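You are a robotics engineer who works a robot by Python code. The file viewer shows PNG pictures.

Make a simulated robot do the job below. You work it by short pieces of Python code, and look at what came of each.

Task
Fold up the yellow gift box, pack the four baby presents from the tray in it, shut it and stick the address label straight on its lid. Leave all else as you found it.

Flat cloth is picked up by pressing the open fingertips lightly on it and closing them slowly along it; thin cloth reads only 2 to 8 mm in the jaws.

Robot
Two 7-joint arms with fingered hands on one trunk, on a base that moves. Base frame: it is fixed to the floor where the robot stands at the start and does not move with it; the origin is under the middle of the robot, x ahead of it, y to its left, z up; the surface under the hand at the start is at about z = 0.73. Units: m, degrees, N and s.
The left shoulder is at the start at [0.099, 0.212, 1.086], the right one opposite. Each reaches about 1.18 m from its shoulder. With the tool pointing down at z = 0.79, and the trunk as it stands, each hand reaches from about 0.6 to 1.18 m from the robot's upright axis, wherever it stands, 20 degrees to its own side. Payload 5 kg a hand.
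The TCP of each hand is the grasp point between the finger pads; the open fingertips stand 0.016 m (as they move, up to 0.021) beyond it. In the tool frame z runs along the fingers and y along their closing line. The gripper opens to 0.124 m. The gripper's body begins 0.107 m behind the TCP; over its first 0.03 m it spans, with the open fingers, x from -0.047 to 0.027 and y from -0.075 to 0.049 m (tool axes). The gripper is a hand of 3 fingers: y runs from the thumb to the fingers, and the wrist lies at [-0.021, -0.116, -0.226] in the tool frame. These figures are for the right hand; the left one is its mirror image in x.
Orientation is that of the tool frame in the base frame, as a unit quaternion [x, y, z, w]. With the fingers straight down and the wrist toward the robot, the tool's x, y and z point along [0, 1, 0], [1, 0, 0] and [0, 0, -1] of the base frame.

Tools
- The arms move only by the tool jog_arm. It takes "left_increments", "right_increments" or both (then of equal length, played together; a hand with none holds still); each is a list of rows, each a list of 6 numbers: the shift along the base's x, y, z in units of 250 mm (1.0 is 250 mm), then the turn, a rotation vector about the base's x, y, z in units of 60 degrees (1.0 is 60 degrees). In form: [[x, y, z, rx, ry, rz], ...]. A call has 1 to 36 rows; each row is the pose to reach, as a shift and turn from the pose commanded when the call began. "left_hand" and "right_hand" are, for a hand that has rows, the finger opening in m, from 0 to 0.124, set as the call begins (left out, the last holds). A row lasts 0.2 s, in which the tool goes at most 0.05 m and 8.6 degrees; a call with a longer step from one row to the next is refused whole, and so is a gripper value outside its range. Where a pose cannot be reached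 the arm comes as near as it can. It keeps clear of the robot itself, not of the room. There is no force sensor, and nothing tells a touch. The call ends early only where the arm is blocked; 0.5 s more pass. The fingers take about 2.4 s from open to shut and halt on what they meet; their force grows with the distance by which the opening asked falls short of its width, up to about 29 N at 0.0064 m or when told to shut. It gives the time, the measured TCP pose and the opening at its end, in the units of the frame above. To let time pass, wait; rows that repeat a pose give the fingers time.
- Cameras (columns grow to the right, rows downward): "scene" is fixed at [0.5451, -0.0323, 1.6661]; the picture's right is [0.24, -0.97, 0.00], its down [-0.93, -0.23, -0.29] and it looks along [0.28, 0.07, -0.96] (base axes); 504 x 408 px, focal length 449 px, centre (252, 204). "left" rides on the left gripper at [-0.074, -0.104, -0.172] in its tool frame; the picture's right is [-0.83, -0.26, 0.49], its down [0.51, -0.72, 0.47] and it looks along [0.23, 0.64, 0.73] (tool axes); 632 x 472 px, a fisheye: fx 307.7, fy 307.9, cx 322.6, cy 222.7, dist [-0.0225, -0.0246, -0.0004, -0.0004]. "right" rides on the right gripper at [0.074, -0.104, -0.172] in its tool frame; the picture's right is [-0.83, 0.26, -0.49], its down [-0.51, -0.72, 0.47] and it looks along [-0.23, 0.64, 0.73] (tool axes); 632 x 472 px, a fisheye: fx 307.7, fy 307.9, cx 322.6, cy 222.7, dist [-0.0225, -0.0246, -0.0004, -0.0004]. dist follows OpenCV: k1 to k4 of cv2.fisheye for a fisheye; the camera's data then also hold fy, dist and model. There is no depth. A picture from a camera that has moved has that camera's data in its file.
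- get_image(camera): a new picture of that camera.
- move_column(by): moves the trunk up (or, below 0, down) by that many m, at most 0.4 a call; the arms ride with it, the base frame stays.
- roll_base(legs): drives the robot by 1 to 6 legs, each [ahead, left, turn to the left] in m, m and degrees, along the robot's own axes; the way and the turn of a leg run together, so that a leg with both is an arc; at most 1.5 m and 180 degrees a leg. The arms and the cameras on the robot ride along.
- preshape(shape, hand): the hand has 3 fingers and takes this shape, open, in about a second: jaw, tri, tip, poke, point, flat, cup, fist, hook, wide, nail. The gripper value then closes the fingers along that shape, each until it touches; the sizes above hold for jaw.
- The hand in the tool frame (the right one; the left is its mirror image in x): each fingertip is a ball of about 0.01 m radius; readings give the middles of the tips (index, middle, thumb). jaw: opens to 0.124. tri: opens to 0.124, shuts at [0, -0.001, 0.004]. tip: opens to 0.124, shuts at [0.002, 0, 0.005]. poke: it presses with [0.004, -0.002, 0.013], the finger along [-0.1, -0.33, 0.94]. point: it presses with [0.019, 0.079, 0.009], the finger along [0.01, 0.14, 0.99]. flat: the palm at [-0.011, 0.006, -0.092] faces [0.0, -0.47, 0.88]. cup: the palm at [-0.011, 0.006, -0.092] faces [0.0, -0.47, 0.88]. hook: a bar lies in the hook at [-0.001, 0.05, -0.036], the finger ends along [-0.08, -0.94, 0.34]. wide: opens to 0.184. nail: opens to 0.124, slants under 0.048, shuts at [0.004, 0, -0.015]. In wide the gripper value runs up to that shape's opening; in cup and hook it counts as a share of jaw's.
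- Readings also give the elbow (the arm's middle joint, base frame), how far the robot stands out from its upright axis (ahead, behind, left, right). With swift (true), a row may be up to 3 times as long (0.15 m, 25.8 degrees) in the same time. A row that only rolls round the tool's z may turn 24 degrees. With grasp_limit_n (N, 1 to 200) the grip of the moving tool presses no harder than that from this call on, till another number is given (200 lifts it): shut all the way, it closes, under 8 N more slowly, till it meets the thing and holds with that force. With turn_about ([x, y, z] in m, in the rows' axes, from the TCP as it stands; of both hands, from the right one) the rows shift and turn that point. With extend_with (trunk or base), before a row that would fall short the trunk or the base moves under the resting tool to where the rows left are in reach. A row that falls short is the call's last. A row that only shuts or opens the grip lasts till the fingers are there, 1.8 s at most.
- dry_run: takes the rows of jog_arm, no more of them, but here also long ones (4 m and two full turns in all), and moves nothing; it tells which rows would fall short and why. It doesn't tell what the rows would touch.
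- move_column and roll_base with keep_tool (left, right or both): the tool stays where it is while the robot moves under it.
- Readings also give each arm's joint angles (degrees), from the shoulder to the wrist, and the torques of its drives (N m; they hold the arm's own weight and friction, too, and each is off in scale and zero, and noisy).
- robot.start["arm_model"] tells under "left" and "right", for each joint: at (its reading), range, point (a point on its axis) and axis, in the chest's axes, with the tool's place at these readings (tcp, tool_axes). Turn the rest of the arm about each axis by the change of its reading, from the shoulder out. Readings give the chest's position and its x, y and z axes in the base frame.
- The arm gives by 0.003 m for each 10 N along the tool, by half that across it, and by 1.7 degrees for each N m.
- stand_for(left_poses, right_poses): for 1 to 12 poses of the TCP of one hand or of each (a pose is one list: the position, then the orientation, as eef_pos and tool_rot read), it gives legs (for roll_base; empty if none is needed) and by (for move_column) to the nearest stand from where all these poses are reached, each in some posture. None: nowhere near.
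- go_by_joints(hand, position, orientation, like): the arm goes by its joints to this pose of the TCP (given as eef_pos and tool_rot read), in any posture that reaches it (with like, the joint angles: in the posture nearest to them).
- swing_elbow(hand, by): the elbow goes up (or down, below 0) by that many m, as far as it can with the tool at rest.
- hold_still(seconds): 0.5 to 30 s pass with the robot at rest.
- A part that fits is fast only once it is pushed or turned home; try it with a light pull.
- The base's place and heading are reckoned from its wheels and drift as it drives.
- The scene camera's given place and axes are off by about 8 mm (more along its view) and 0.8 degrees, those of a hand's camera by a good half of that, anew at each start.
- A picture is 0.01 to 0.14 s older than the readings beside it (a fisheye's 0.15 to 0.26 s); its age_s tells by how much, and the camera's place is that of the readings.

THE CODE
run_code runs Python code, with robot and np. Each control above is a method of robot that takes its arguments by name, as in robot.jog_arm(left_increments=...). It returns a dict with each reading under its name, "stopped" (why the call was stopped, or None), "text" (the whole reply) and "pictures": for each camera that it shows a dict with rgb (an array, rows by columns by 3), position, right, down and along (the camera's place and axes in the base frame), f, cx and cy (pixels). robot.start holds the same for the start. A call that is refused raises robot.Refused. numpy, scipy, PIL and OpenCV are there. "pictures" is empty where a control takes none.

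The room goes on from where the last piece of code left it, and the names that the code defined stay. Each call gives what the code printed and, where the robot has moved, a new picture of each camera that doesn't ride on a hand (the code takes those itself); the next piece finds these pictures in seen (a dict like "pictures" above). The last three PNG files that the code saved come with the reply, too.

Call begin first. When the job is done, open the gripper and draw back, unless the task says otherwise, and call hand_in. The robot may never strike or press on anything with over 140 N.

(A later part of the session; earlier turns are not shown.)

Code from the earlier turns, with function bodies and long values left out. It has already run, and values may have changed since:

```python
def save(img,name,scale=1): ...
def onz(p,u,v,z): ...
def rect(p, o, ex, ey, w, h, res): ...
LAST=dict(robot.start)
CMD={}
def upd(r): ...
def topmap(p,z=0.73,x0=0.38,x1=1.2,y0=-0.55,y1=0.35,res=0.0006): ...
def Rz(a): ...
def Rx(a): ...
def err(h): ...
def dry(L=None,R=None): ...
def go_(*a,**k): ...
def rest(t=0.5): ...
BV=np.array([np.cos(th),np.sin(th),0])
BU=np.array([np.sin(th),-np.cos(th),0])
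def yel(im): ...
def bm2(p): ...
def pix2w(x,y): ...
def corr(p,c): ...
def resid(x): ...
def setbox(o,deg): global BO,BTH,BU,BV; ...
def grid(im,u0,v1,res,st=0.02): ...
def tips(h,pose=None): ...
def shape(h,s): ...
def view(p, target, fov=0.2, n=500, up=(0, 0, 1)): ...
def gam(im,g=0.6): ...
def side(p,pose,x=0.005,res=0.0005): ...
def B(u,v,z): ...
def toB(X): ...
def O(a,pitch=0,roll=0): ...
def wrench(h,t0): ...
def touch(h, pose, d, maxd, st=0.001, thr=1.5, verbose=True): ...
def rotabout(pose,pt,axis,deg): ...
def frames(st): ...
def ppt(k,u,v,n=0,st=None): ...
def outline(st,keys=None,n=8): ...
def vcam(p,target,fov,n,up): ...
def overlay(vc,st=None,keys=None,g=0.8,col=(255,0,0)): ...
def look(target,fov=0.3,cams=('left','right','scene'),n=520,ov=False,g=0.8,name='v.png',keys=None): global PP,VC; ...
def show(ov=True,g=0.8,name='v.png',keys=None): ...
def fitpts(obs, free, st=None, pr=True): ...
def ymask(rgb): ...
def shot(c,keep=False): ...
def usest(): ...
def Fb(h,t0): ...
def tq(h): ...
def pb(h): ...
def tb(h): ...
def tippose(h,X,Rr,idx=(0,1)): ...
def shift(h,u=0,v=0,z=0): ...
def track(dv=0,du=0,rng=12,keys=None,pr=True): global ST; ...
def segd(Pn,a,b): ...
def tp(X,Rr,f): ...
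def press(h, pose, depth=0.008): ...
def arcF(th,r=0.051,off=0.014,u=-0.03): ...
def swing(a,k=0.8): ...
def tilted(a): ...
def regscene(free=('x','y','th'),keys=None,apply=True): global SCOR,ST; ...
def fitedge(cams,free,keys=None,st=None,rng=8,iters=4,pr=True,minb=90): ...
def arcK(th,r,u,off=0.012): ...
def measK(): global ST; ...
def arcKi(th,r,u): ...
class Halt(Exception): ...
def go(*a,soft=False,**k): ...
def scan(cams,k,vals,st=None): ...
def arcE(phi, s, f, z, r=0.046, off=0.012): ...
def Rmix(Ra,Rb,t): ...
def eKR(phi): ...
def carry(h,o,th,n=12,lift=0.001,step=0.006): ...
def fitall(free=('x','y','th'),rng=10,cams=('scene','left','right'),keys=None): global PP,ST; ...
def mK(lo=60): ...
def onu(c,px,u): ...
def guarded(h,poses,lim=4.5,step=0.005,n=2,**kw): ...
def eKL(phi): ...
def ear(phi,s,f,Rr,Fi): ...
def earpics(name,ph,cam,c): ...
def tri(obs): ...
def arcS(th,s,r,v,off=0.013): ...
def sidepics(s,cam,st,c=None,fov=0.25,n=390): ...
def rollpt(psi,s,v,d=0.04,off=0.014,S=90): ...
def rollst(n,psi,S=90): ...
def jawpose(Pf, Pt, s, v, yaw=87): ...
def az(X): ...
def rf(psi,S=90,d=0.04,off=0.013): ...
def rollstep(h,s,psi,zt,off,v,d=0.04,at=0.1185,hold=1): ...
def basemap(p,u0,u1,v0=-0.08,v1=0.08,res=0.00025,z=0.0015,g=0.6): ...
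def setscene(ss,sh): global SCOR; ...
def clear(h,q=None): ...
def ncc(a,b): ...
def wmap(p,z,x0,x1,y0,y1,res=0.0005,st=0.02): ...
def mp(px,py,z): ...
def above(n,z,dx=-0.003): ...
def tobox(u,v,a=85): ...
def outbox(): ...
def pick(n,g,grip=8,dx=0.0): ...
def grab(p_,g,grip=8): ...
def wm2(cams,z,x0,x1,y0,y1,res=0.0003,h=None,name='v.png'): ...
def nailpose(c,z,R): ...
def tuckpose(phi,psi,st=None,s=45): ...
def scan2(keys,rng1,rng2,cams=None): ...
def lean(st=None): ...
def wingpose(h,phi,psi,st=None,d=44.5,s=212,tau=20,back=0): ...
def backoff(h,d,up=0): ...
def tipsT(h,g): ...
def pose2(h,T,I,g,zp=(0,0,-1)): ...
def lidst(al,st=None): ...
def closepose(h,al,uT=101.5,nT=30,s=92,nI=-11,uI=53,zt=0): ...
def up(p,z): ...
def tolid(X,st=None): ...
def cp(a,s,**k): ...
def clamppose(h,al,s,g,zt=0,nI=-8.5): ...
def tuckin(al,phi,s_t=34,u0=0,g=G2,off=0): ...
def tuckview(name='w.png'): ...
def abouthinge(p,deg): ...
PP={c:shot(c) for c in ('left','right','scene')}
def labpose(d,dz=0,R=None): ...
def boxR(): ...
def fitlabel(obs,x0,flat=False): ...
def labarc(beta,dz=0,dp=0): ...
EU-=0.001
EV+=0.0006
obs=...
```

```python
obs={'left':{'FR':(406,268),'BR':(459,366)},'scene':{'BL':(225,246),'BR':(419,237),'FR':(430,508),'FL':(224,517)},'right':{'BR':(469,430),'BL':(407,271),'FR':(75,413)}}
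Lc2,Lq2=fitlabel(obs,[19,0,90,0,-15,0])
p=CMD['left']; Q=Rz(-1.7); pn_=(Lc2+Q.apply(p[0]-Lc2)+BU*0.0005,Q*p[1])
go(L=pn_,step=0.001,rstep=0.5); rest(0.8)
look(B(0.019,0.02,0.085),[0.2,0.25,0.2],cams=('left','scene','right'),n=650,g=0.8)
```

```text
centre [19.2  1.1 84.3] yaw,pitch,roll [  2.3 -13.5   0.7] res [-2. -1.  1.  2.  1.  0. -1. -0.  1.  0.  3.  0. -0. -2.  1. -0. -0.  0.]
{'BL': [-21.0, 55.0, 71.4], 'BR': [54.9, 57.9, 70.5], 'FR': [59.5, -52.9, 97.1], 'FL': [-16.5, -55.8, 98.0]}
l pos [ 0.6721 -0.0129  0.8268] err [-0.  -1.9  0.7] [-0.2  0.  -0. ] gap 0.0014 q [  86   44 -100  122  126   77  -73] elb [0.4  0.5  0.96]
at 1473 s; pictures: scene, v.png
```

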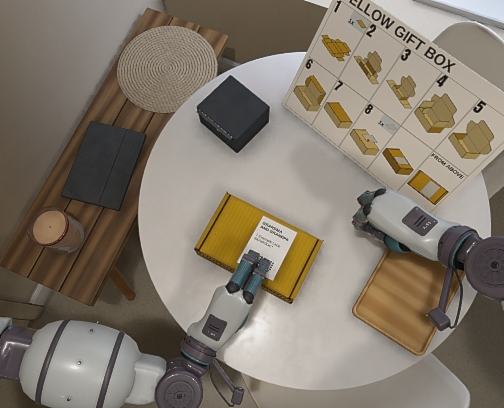

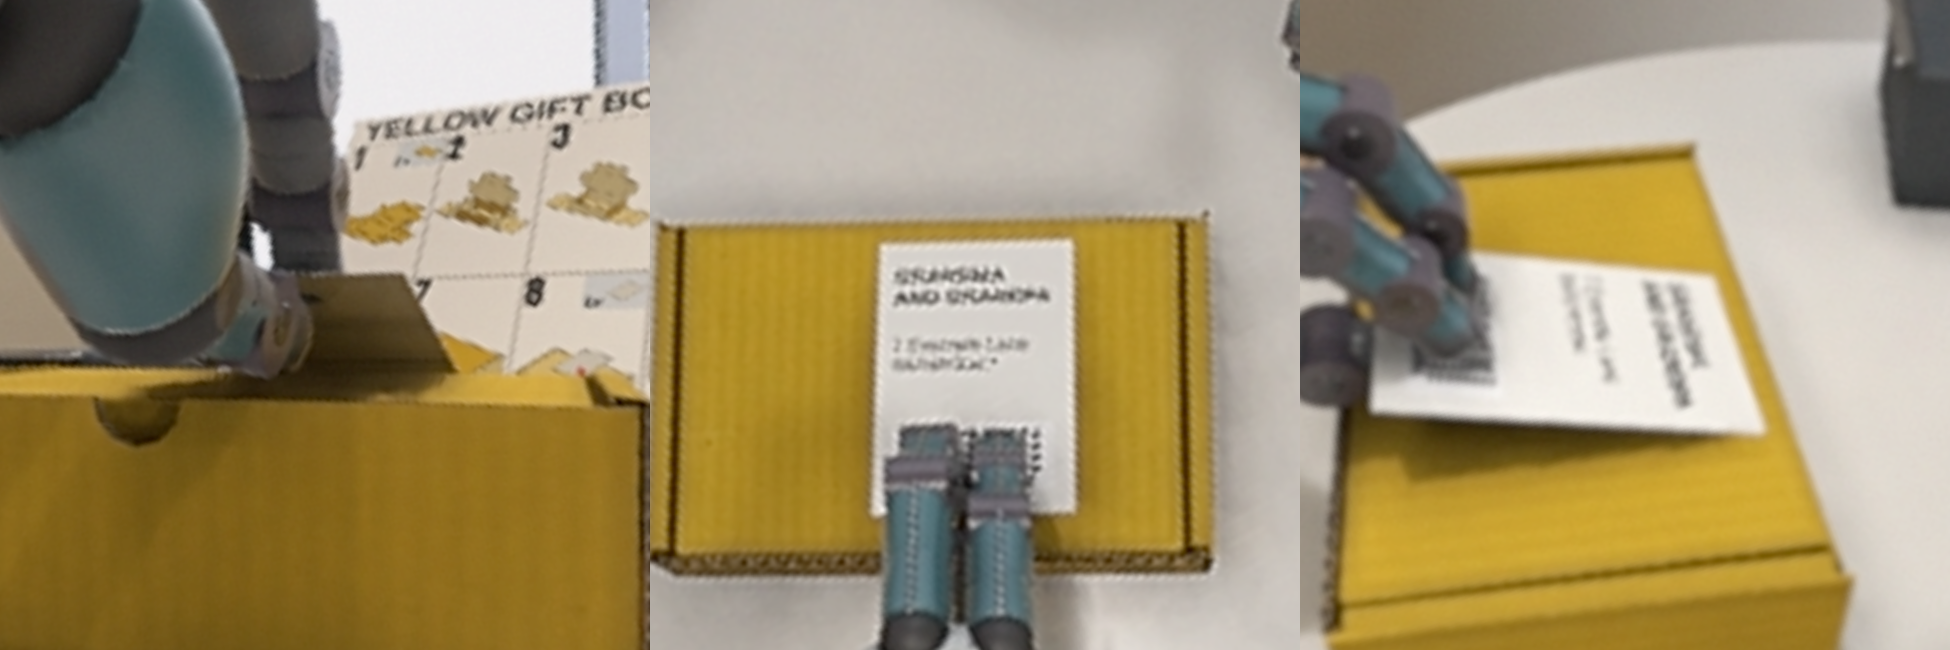

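```python
obs={'left':{'FR':(405,274),'BR':(454,372)},'scene':{'BL':(230,243),'BR':(424,239),'FR':(426,512),'FL':(220,515)},'right':{'BR':(466,435),'BL':(413,275),'FR':(71,413)}}
Lc2,Lq2=fitlabel(obs,[19,0,90,0,-15,0])
upd(robot.swing_elbow(hand='right',by=-0.15))
print(LAST['right_fingertips'])
Rp=O(69,-3); fr=np.array(LAST['right_fingertips']); mv=(fr[0]+fr[2])/2
def pin(u,v,z): return tp(B(u,v,z),Rp,mv)
print(dry(R=[pin(0.06,0.07,0.14),pin(0.019,0.045,0.11),pin(0.019,0.045,0.085)]))
go(R=[pin(0.06,0.07,0.14),pin(0.019,0.045,0.115)],step=0.012,rstep=4)
go(R=pin(0.019,0.045,0.092),step=0.005); rest(0.5); print(tb('right'))
look(B(0.019,0.02,0.085),[0.2,0.25,0.2],cams=('left','scene','right'),n=650,g=0.8)
```

```text
centre [18.5  1.2 82.5] yaw,pitch,roll [  0.6 -13.    0.8] res [-0. -0.  5.  1. -1.  1. -3.  1. -2.  0.  1. -0. -0. -1. -0. -0.  1.  0.]
{'BL': [-20.0, 56.4, 70.2], 'BR': [55.9, 56.9, 69.2], 'FR': [57.0, -54.1, 94.8], 'FL': [-19.0, -54.6, 95.9]}
[[0.0085, 0.0053, 0.0052], [-0.0147, 0.0023, 0.0032], [-0.0014, -0.0065, 0.0019]]
every row is in reach
right fingertips at the last pose, as now bent (base frame): [[0.755, -0.023, 0.813], [0.773, -0.039, 0.815], [0.757, -0.038, 0.816]]
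r pos [ 0.7596 -0.0312  0.8487] err [0.2 1.2 0.1] [ 0.  -0.3  0. ] gap 0.0003 q [ 146   24 -140   99  -62   10  174] elb [ 0.47 -0.4   1.34]
r pos [ 0.7599 -0.0315  0.8248] err [ 0.5  0.9 -0.8] [ 0.  -0.3  0. ] gap 0.0003 q [ 146   21 -144   98  -54    6  166] elb [ 0.48 -0.39  1.34]
[[10.9 42.5 90.1]
 [22.1 63.  92. ]
 [25.6 47.4 92.7]]
at 1480 s; pictures: scene, v.png
```

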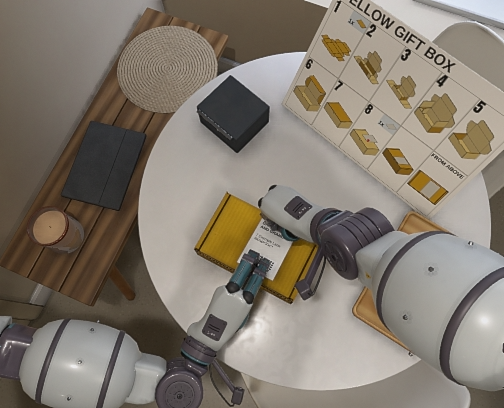

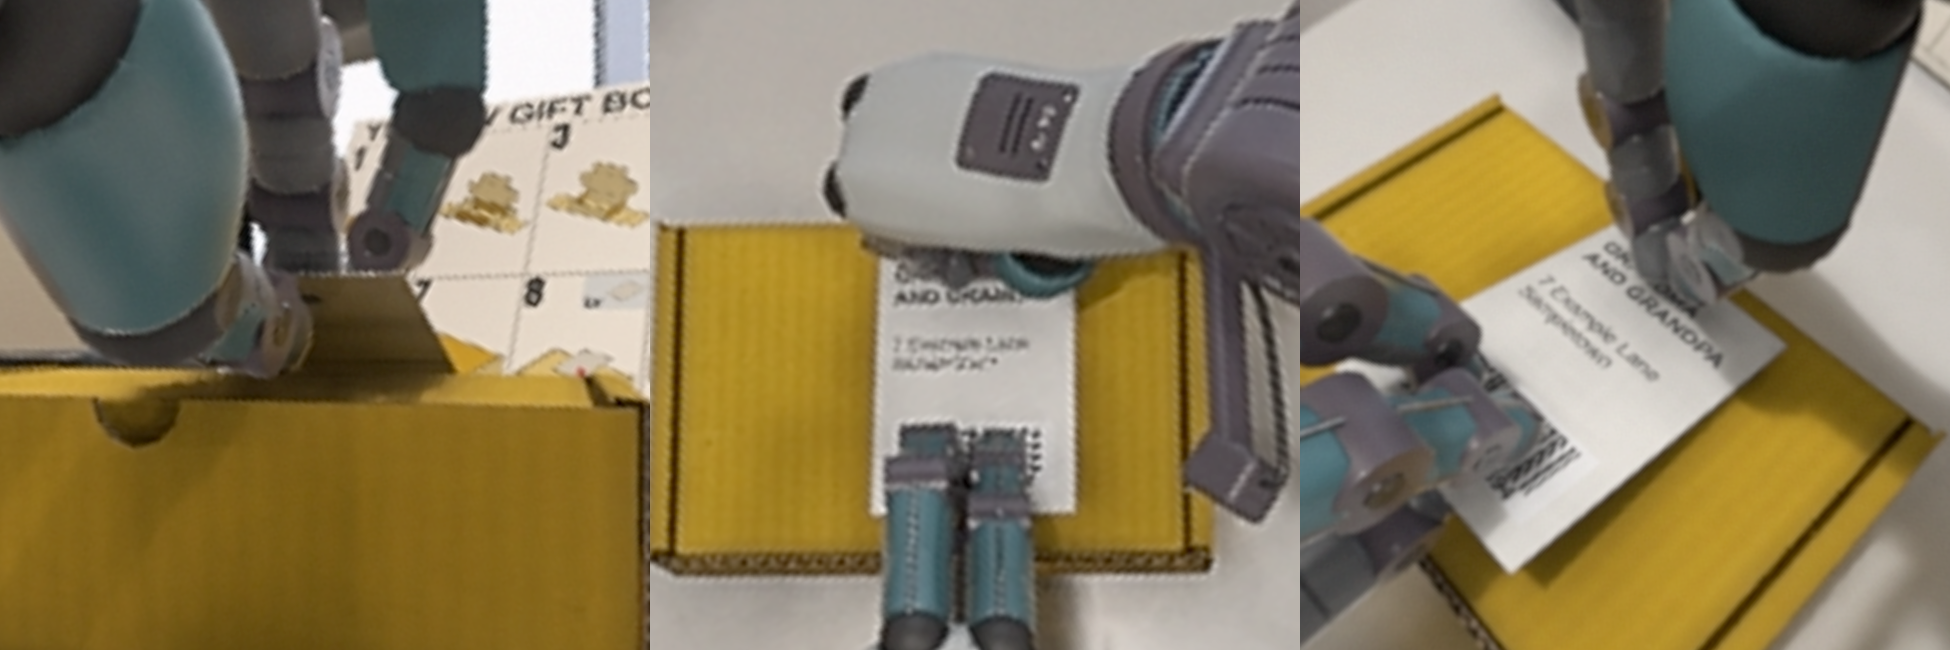

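```python
go(R=shift('right',u=0.005,v=0.001),quiet=True)
s=touch('right',CMD['right'],[0,0,-1],0.010,0.001,1.3); print(s,tb('right'),err('left')[0].round(1))
look(B(0.019,0.02,0.085),[0.2,0.25,0.2],cams=('left','scene','right'),n=650,g=0.8)
```

```text
0.0010 lag -0.3 F [-2.1  0.6  3. ] df 0.0 [23.8 50.1 94.3]
0.0020 lag -1.2 F [ 0.6 -0.2 -0.2] df 0.0 [25.3 49.8 92.4]
0.0030 lag -1.4 F [ 0.5  0.8 -1.5] df 0.0 [24.4 50.  91.2]
0.0040 lag -1.9 F [0.8 0.5 1.3] df 0.0 [26.1 50.8 89.7]
0.0050 lag -1.0 F [-1.7 -0.6  2.8] df 0.0 [26.2 50.8 89.6]
0.0060 lag -0.1 F [-0.3  0.2  5.2] df 0.0 [25.9 50.8 89.5]
0.0070 lag 0.7 F [-1.8  0.3  7.1] df 0.0 [25.8 50.9 89.3]
0.0080 lag 1.6 F [-1.3 -1.9  9.4] df 0.0 [25.6 51.  89.2]
0.008 [[17.3 45.  84.3]
 [28.5 65.6 86.1]
 [32.1 50.  86.9]] [ 1.2 -0.8 -0.2]
at 1485 s; pictures: scene, v.png
```

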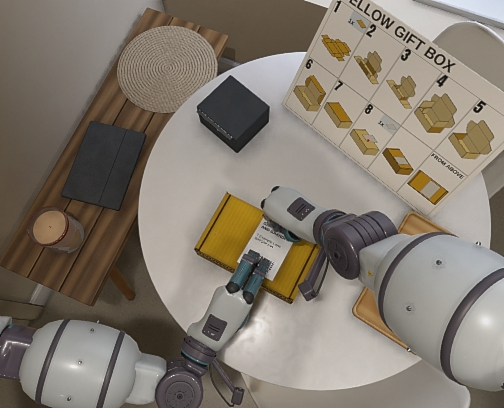

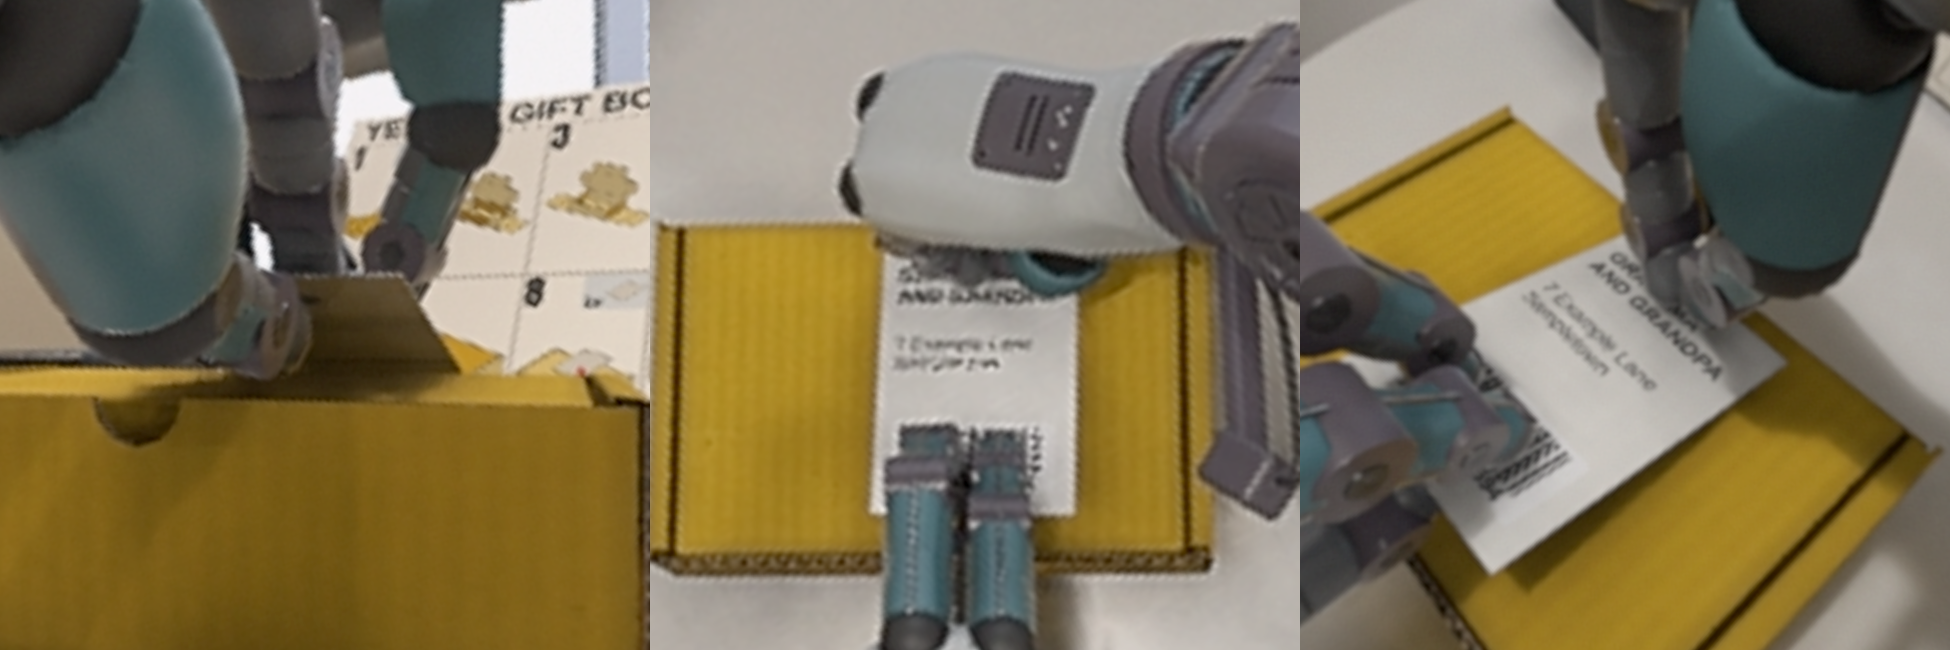

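```python
for g0,g1 in ((0.0,0.006),(0.006,0.012)):
    p=CMD['left']; go(L=(p[0]+p[1].apply([0,(g1-g0)/2-0.0006,0]),p[1]),lh=g1,hold=1,quiet=True); print(tb('left')[[0,2]],LAST['left_finger_gap'])
go(L=shift('left',v=-0.014,z=-0.001),step=0.002); print(tb('left')[2])
look(B(0.019,0.0,0.08),[0.2,0.25,0.2],cams=('left','scene','right'),n=650,g=0.8)
```

```text
[[ 29.6 -32.5 104.5]
 [ 22.1 -44.7  83.3]] 0.0059
[[ 30.2 -30.  110.7]
 [ 23.  -44.6  83.9]] 0.0138
l pos [ 0.6605 -0.0091  0.8287] err [-0.3 -1.  -0.6] [-0.2  0.  -0.3] gap 0.0112 q [  86   44 -101  123  126   78  -74] elb [0.39 0.5  0.96]
[ 20.9 -58.1  83.4]
at 1489 s; pictures: scene, v.png
```

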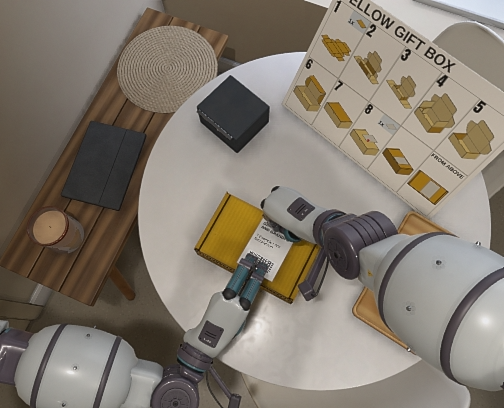

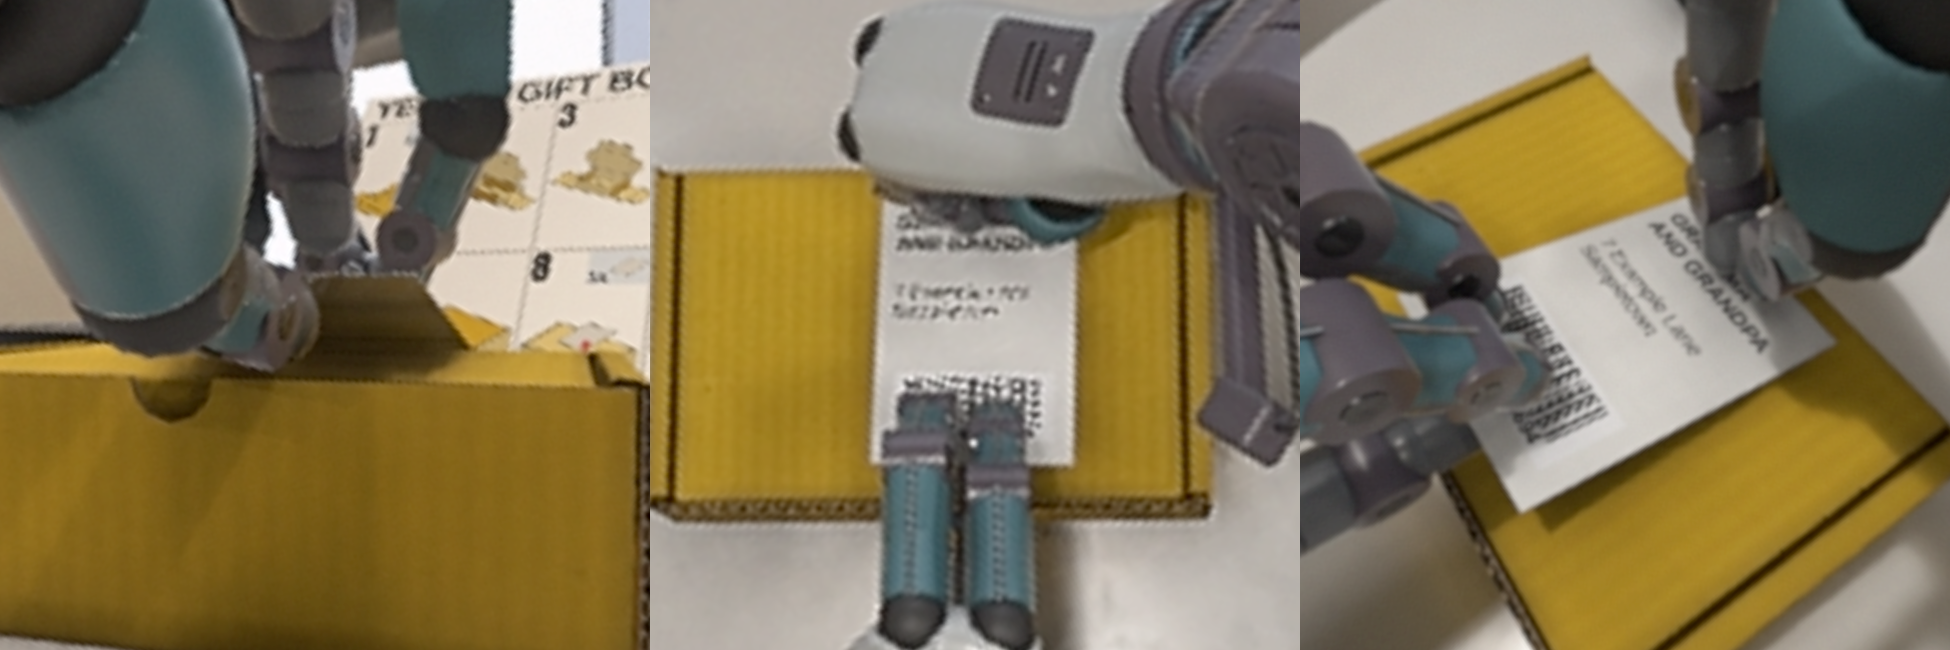

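```python
go(L=shift('left',v=-0.016),step=0.0015,quiet=True)
go(L=shift('left',v=-0.012,z=0.004),step=0.004); rest(0.6); print(err('right')[0].round(1),tb('right'))
look(B(0.019,0.0,0.07),[0.2,0.25,0.22],cams=('left','scene','right'),n=650,g=0.8)
```

```text
l pos [ 0.6335 -0.0021  0.8332] err [-0.1 -0.8 -0.1] [-0.2  0.  -0.3] gap 0.013 q [  84   46 -101  127  124   79  -75] elb [0.38 0.51 0.96]
[ 0.8  0.3 -1.3] [[16.1 44.2 81.4]
 [27.9 66.2 83.1]
 [29.3 49.  83.6]]
at 1493 s; pictures: scene, v.png
```

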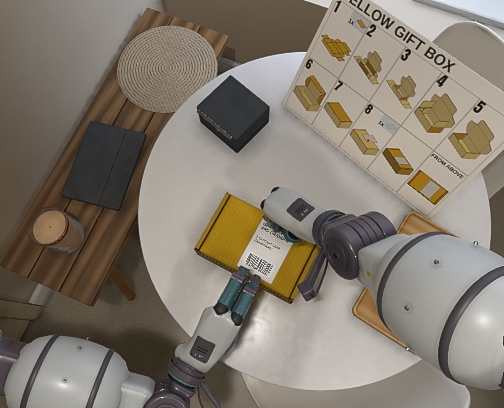

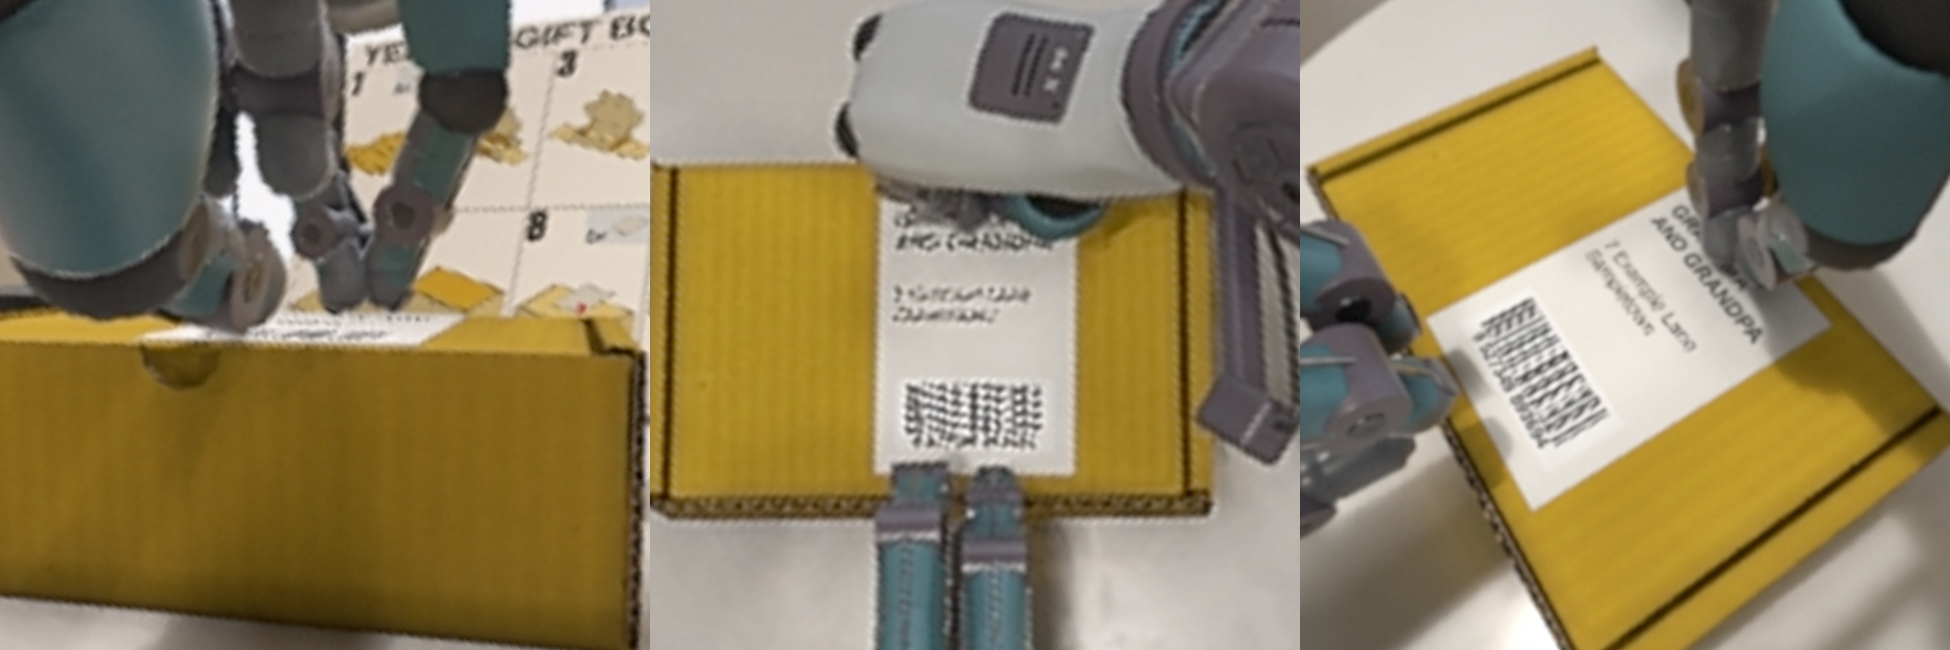

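```python
go(R=shift('right',z=0.02),L=shift('left',v=-0.01,z=0.02),step=0.004,quiet=True)
go(R=[(B(0.07,0.05,0.14),O(69,-5)),(B(0.10,0.04,0.15),O(60,-10))],L=[(B(-0.02,-0.09,0.14),O(-3,-45)),(B(-0.08,-0.03,0.15),O(-20,-15))],step=0.015,rstep=4)
upd(robot.swing_elbow(hand='right',by=-0.2)); rest(0.6); print(LAST['right_elbow'],LAST['right_joint angles'])
fitall(('x','y','th'),rng=5)
def topmap(c,z=0.0698,res=0.00025): return rect(PP[c],B(-0.12,0.08,z),BU,-BV,0.24,0.16,res)
save(np.vstack([np.hstack([topmap('scene'),topmap('left')]),np.hstack([topmap('right'),np.zeros_like(topmap('right'))])]),'v.png')
```

```text
NOTE ['left hand out of reach, approached as far as the arm can: row 8 (row 8: joint 5 at its end (1 is at the shoulder); short by 0.007 m and 3.0 degrees)']
STOPPED None
left err [-53.914  -33.5424  -7.7   ] [ -9.7991 -20.367   12.3763]
right err [11.0771 17.1289 -7.4   ] [-2.4506  2.3136  5.8501]
l pos [0.6539 0.0501 0.8723] err [0. 0. 0.] [0. 0. 0.] gap 0.0131 q [ 117   55 -117  135  164   64  -77] elb [0.4  0.57 1.14]
r pos [ 0.7426 -0.0909  0.8726] err [0. 0. 0.] [0. 0. 0.] gap 0.0003 q [ 152   29 -147  105  -45    4  157] elb [ 0.43 -0.45  1.37]
Traceback (most recent call last):
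  File "code206", line 2, in <module>
    go(R=[(B(0.07,0.05,0.14),O(69,-5)),(B(0.10,0.04,0.15),O(60,-10))],L=[(B(-0.02,-0.09,0.14),O(-3,-45)),(B(-0.08,-0.03,0.15),O(-20,-15))],step=0.015,rstep=4)
    ~~^^^^^^^^^^^^^^^^^^^^^^^^^^^^^^^^^^^^^^^^^^^^^^^^^^^^^^^^^^^^^^^^^^^^^^^^^^^^^^^^^^^^^^^^^^^^^^^^^^^^^^^^^^^^^^^^^^^^^^^^^^^^^^^^^^^^^^^^^^^^^^^^^^^^^^^^
  File "code48", line 6, in go
    if not ok and not soft: raise Halt('move stopped')
                            ^^^^^^^^^^^^^^^^^^^^^^^^^^
Halt: move stopped
at 1497 s; pictures: scene
```

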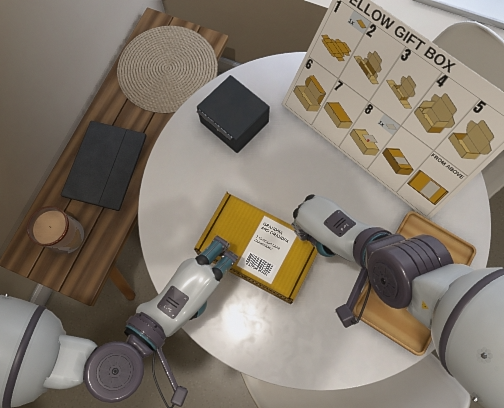

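```python
upd(robot.swing_elbow(hand='right',by=-0.25)); rest(0.6); print(LAST['right_elbow'],LAST['right_joint angles'])
fitall(('x','y','th'),rng=5)
def topmap(c,z=0.0698,res=0.00025): return rect(PP[c],B(-0.12,0.08,z),BU,-BV,0.24,0.16,res)
save(np.hstack([topmap('scene'),topmap('right')]),'v.png')
```

```text
[0.4301, -0.4563, 1.3658] [151.8, 30.0, -145.5, 105.0, -58.4, 5.0, 169.2]
{'x': 0.7177, 'y': -0.0013, 'th': -14.3365} n 678 mad 0.55
at 1498 s; pictures: scene, v.png
```

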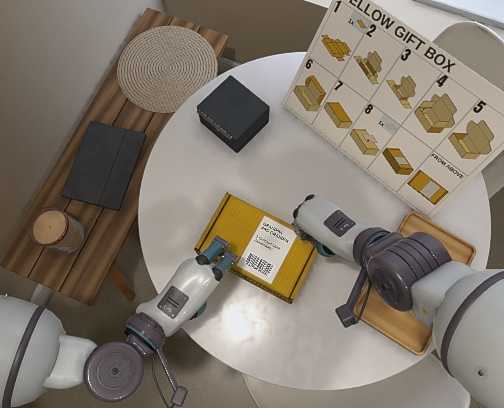

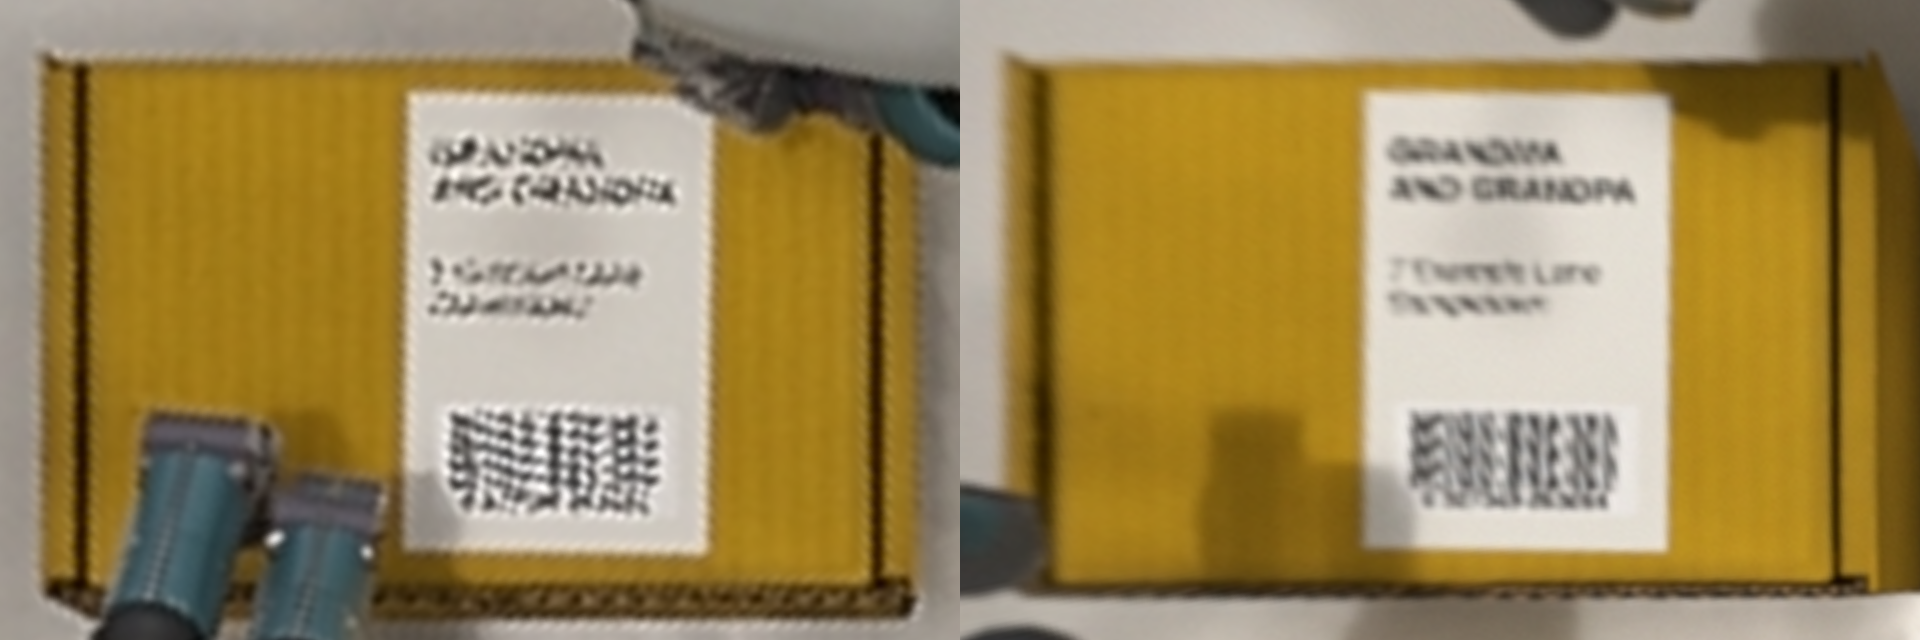

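```python
tl=(B(-0.15,-0.02,0.15),O(-8,-52)); print(dry(L=tl))
go(L=tl,step=0.015,rstep=3); print(clear('left'))
Rp=O(85,-15); fr=np.array(LAST['right_fingertips']); mv=fr.mean(0)
print(dry(R=[pin(0.019,0,0.11),pin(0.019,0,0.08),pin(-0.003,0.04,0.08),pin(0.042,0.04,0.08),pin(0.042,-0.038,0.08),pin(-0.003,-0.038,0.08)]))
go(R=pin(0.019,0,0.105),step=0.012,rstep=4)
go(R=pin(0.019,0,0.089),step=0.004,quiet=True)
s=touch('right',CMD['right'],[0,0,-1],0.013,0.001,3.0); print(s,tb('right'))
rest(1.5)
look(B(0.019,0.0,0.07),[0.3,0.3,0.25],cams=('left','scene','right'),n=600,g=0.8)
```

```text
every row is in reach
left fingertips at the last pose, as now bent (base frame): [[0.743, 0.137, 0.889], [0.753, 0.158, 0.889], [0.728, 0.153, 0.865]]
l pos [0.7343 0.149  0.8785] err [-1.2  0.1 -1.5] [-0.2  0.2 -0.1] gap 0.0131 q [ 111   65 -114  123  135   49  -58] elb [0.33 0.62 1.12]
('handle', 0.064)
every row is in reach
right fingertips at the last pose, as now bent (base frame): [[0.673, 0.02, 0.81], [0.695, 0.008, 0.811], [0.679, 0.007, 0.81]]
r pos [ 0.7114 -0.0213  0.8388] err [ 1.6 -0.9  0.5] [-0.2 -0.2  0. ] gap 0.0003 q [ 128   39 -118  102  -56   17  140] elb [ 0.44 -0.51  1.21]
0.0010 lag -0.5 F [-2.5 -3.9  2.3] df 0.0 [20.1 -3.4 90.8]
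0.0020 lag -0.5 F [-3.1 -2.5  1. ] df 0.0 [20.8 -2.8 89.8]
0.0030 lag -0.0 F [-1.9 -1.   0.8] df 0.0 [20.4 -3.1 89.3]
0.0040 lag -0.2 F [-2.4 -2.5  1.5] df 0.0 [19.3 -3.6 88.1]
0.0050 lag 0.5 F [-0.8 -2.7  1.4] df 0.0 [19.3 -3.5 87.8]
0.0060 lag 1.5 F [-1.8 -2.1  3.9] df 0.0 [19.3 -3.5 87.8]
0.0070 lag 0.5 F [-1.9 -0.1  2.1] df 0.8 [20.6 -2.4 85.8]
0.0080 lag 1.0 F [-1.6 -1.8  4.3] df 1.1 [20.6 -2.6 85.3]
0.0090 lag 2.3 F [-4.1 -4.2  7.6] df 1.1 [18.8 -3.6 85.6]
0.0100 lag 3.3 F [-2.3 -0.8  5.9] df 1.1 [18.9 -3.4 85.6]
0.010000000000000002 [[ 10.9 -10.1  81.5]
 [ 17.3  13.2  83.1]
 [ 23.3  -3.   81.9]]
at 1509 s; pictures: scene, v.png
```

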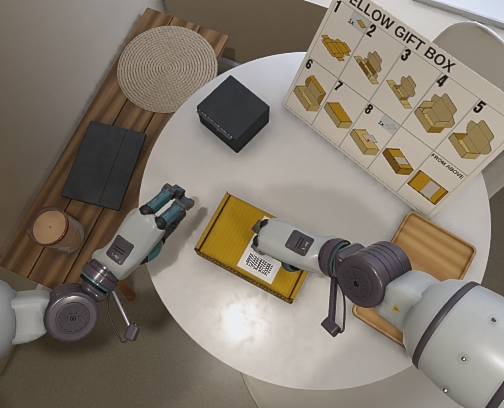

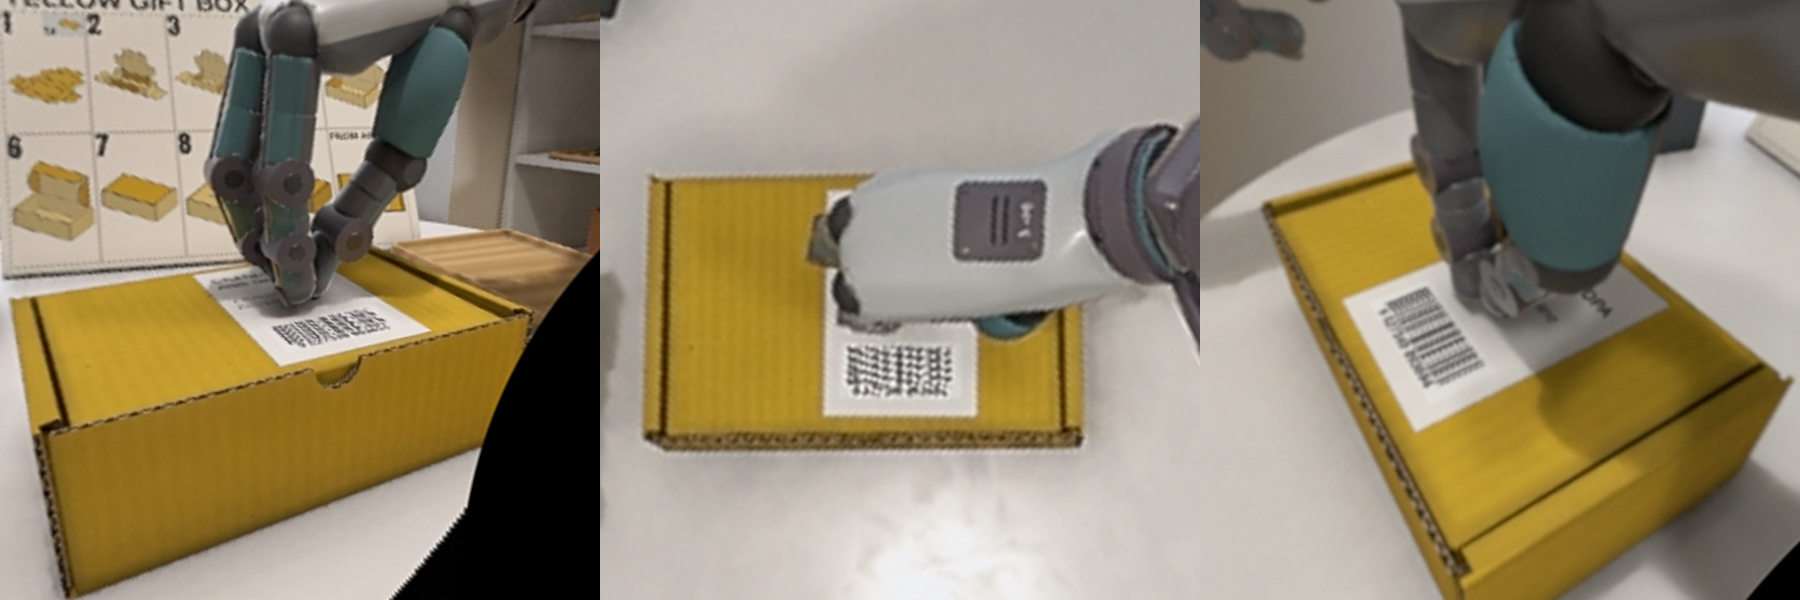

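```python
for u,v in ((-0.002,0.036),(0.043,0.036),(0.043,-0.036),(-0.002,-0.036)):
    go(R=shift('right',z=0.095-toB(CMD['right'][0]+CMD['right'][1].apply(mv))[2]),step=0.004,quiet=True)
    go(R=pin(u,v,0.095),step=0.012,quiet=True)
    s=touch('right',pin(u,v,0.086),[0,0,-1],0.012,0.0015,2.6,verbose=False); print(u,v,s,tb('right')[0],err('right')[0].round(1))
    rest(1.0)
go(R=shift('right',z=0.02),step=0.004,quiet=True)
go(R=(B(0.12,0.03,0.14),O(75,-20)),step=0.015,rstep=4); rest(1.0)
look(B(0.0,-0.02,0.07),[0.3,0.3,0.3],cams=('left','scene','right'),n=600,g=0.8)
save(np.hstack([topmap('scene'),topmap('right')]),'w.png')
```

```text
-0.002 0.036 0.0075 [-8.2 27.7 81.5] [ 1.2 -0.7  3.8]
0.043 0.036 0.006 [35.6 27.4 83.1] [1.3 0.6 3.9]
0.043 -0.036 0.0075 [ 36.1 -46.   81.2] [-0.2  0.5  3.5]
-0.002 -0.036 0.0075 [ -9.8 -44.9  81.2] [1.1 1.1 3.5]
r pos [ 0.7162 -0.1247  0.8709] err [-0.9  0.3  0.9] [-0.2 -0.3 -0. ] gap 0.0003 q [ 129   53 -117  107  -57   14  140] elb [ 0.36 -0.6   1.21]
at 1539 s; pictures: scene, v.png, w.png
```

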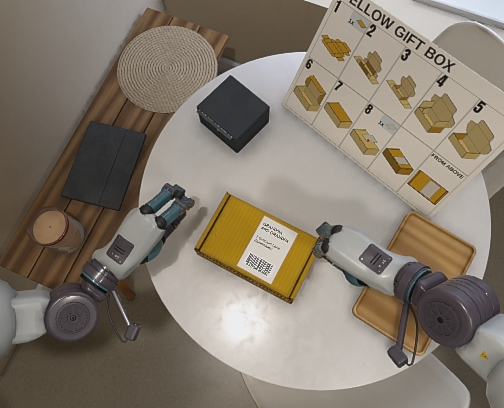

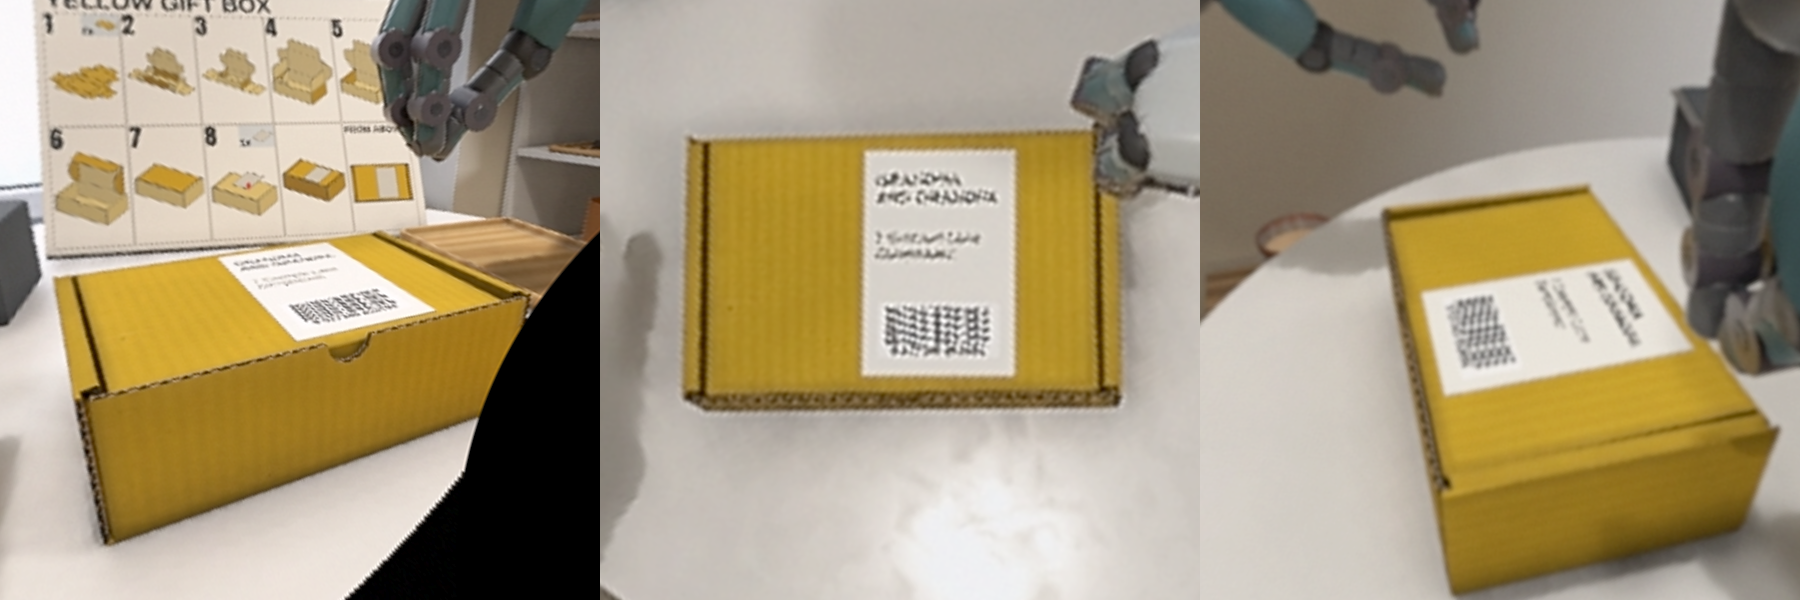

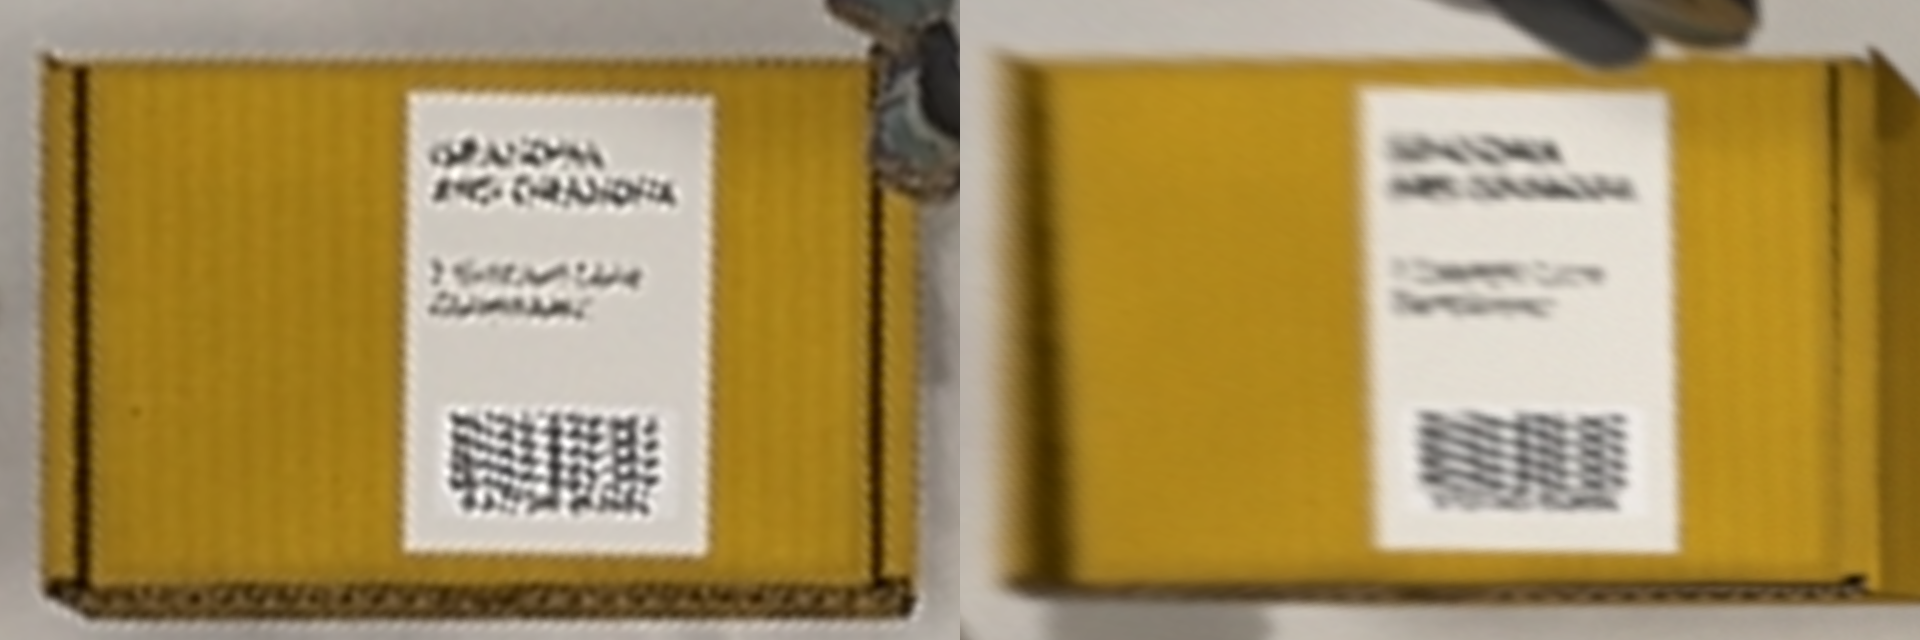

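```python
before=topmap('scene')
go(R=(B(0.20,0.04,0.15),O(65,-25)),step=0.015,quiet=True)
go(L=CMD['left'],lh=0.045,hold=4,quiet=True)
fv=np.array(LAST['left_fingertips'])[:2].mean(0); Rt=O(0,-50)
pth=[tp(B(-0.05,-0.035,0.16),Rt,fv),tp(B(0.019,-0.038,0.13),Rt,fv),tp(B(0.019,-0.038,0.086),Rt,fv)]
d=dry(L=pth); print(d)
if 'every row' in d:
    go(L=pth[:2],step=0.015,rstep=3); go(L=pth[2],step=0.008); print(tb('left'),clear('left'))
    s=touch('left',CMD['left'],[0,0,-1],0.012,0.001,1.3); print(s,tb('left'))
    go(L=shift('left',u=0.005),step=0.001); print(tb('left'))
    go(L=shift('left',z=0.03),step=0.005,quiet=True)
    go(L=pth[0],step=0.015,quiet=True); rest(0.6)
    PP={c:shot(c) for c in PP}
    save(np.hstack([before,topmap('scene')]),'w.png')
```

```text
every row is in reach
left fingertips at the last pose, as now bent (base frame): [[0.673, -0.022, 0.816], [0.679, 0.002, 0.816], [0.634, -0.004, 0.767]]
l pos [ 0.651 -0.008  0.838] err [-0.6  0.5 -0.5] [-0.2 -0.2  0.2] gap 0.0422 q [ 102   43 -114  130  146   84  -73] elb [0.45 0.49 1.04]
l pos [ 0.6516 -0.0069  0.7945] err [0.  1.6 0. ] [-0.2 -0.2  0.2] gap 0.0422 q [  99   41 -115  125  142   83  -70] elb [0.44 0.48 1.02]
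[[ 29.1 -39.1  86.1]
 [  5.4 -37.8  86.1]
 [ 21.9 -80.6  36.7]] ('table', 0.077)
0.0010 lag -1.4 F [-0.1  0.7  0. ] df 0.0 [ 22.2 -63.4  62.1]
0.0020 lag -0.2 F [ 0.7 -0.2 -0.3] df 0.0 [ 22.7 -63.5  62.3]
0.0030 lag -0.8 F [ 1.7 -1.7 -1.2] df 0.0 [ 24.3 -63.7  60.7]
0.0040 lag 0.4 F [ 2.2 -2.  -1.7] df 0.0 [ 24.2 -63.8  60.9]
0.0050 lag 0.0 F [ 1.6 -0.4 -0.3] df 0.0 [ 23.9 -62.7  59.5]
0.0060 lag 0.4 F [ 1.6 -0.8 -1.2] df 0.0 [ 22.9 -62.   58.9]
0.0070 lag 0.9 F [ 1.3 -0.6 -0.7] df 0.0 [ 23.1 -62.6  58.4]
0.0080 lag 1.3 F [ 0.7 -0.9 -1. ] df 0.0 [ 22.8 -62.1  57.8]
0.008 [[ 30.3 -38.5  79.4]
 [  6.6 -37.2  79.4]
 [ 22.9 -79.9  30. ]]
l pos [ 0.6502 -0.0124  0.786 ] err [-0.1  1.  -0.5] [-0.2 -0.1 -0. ] gap 0.0422 q [  98   40 -115  124  141   83  -70] elb [0.44 0.48 1.01]
[[ 34.9 -39.1  77.6]
 [ 11.2 -37.8  77.6]
 [ 27.5 -80.5  28.2]]
at 1557 s; pictures: scene, w.png
```

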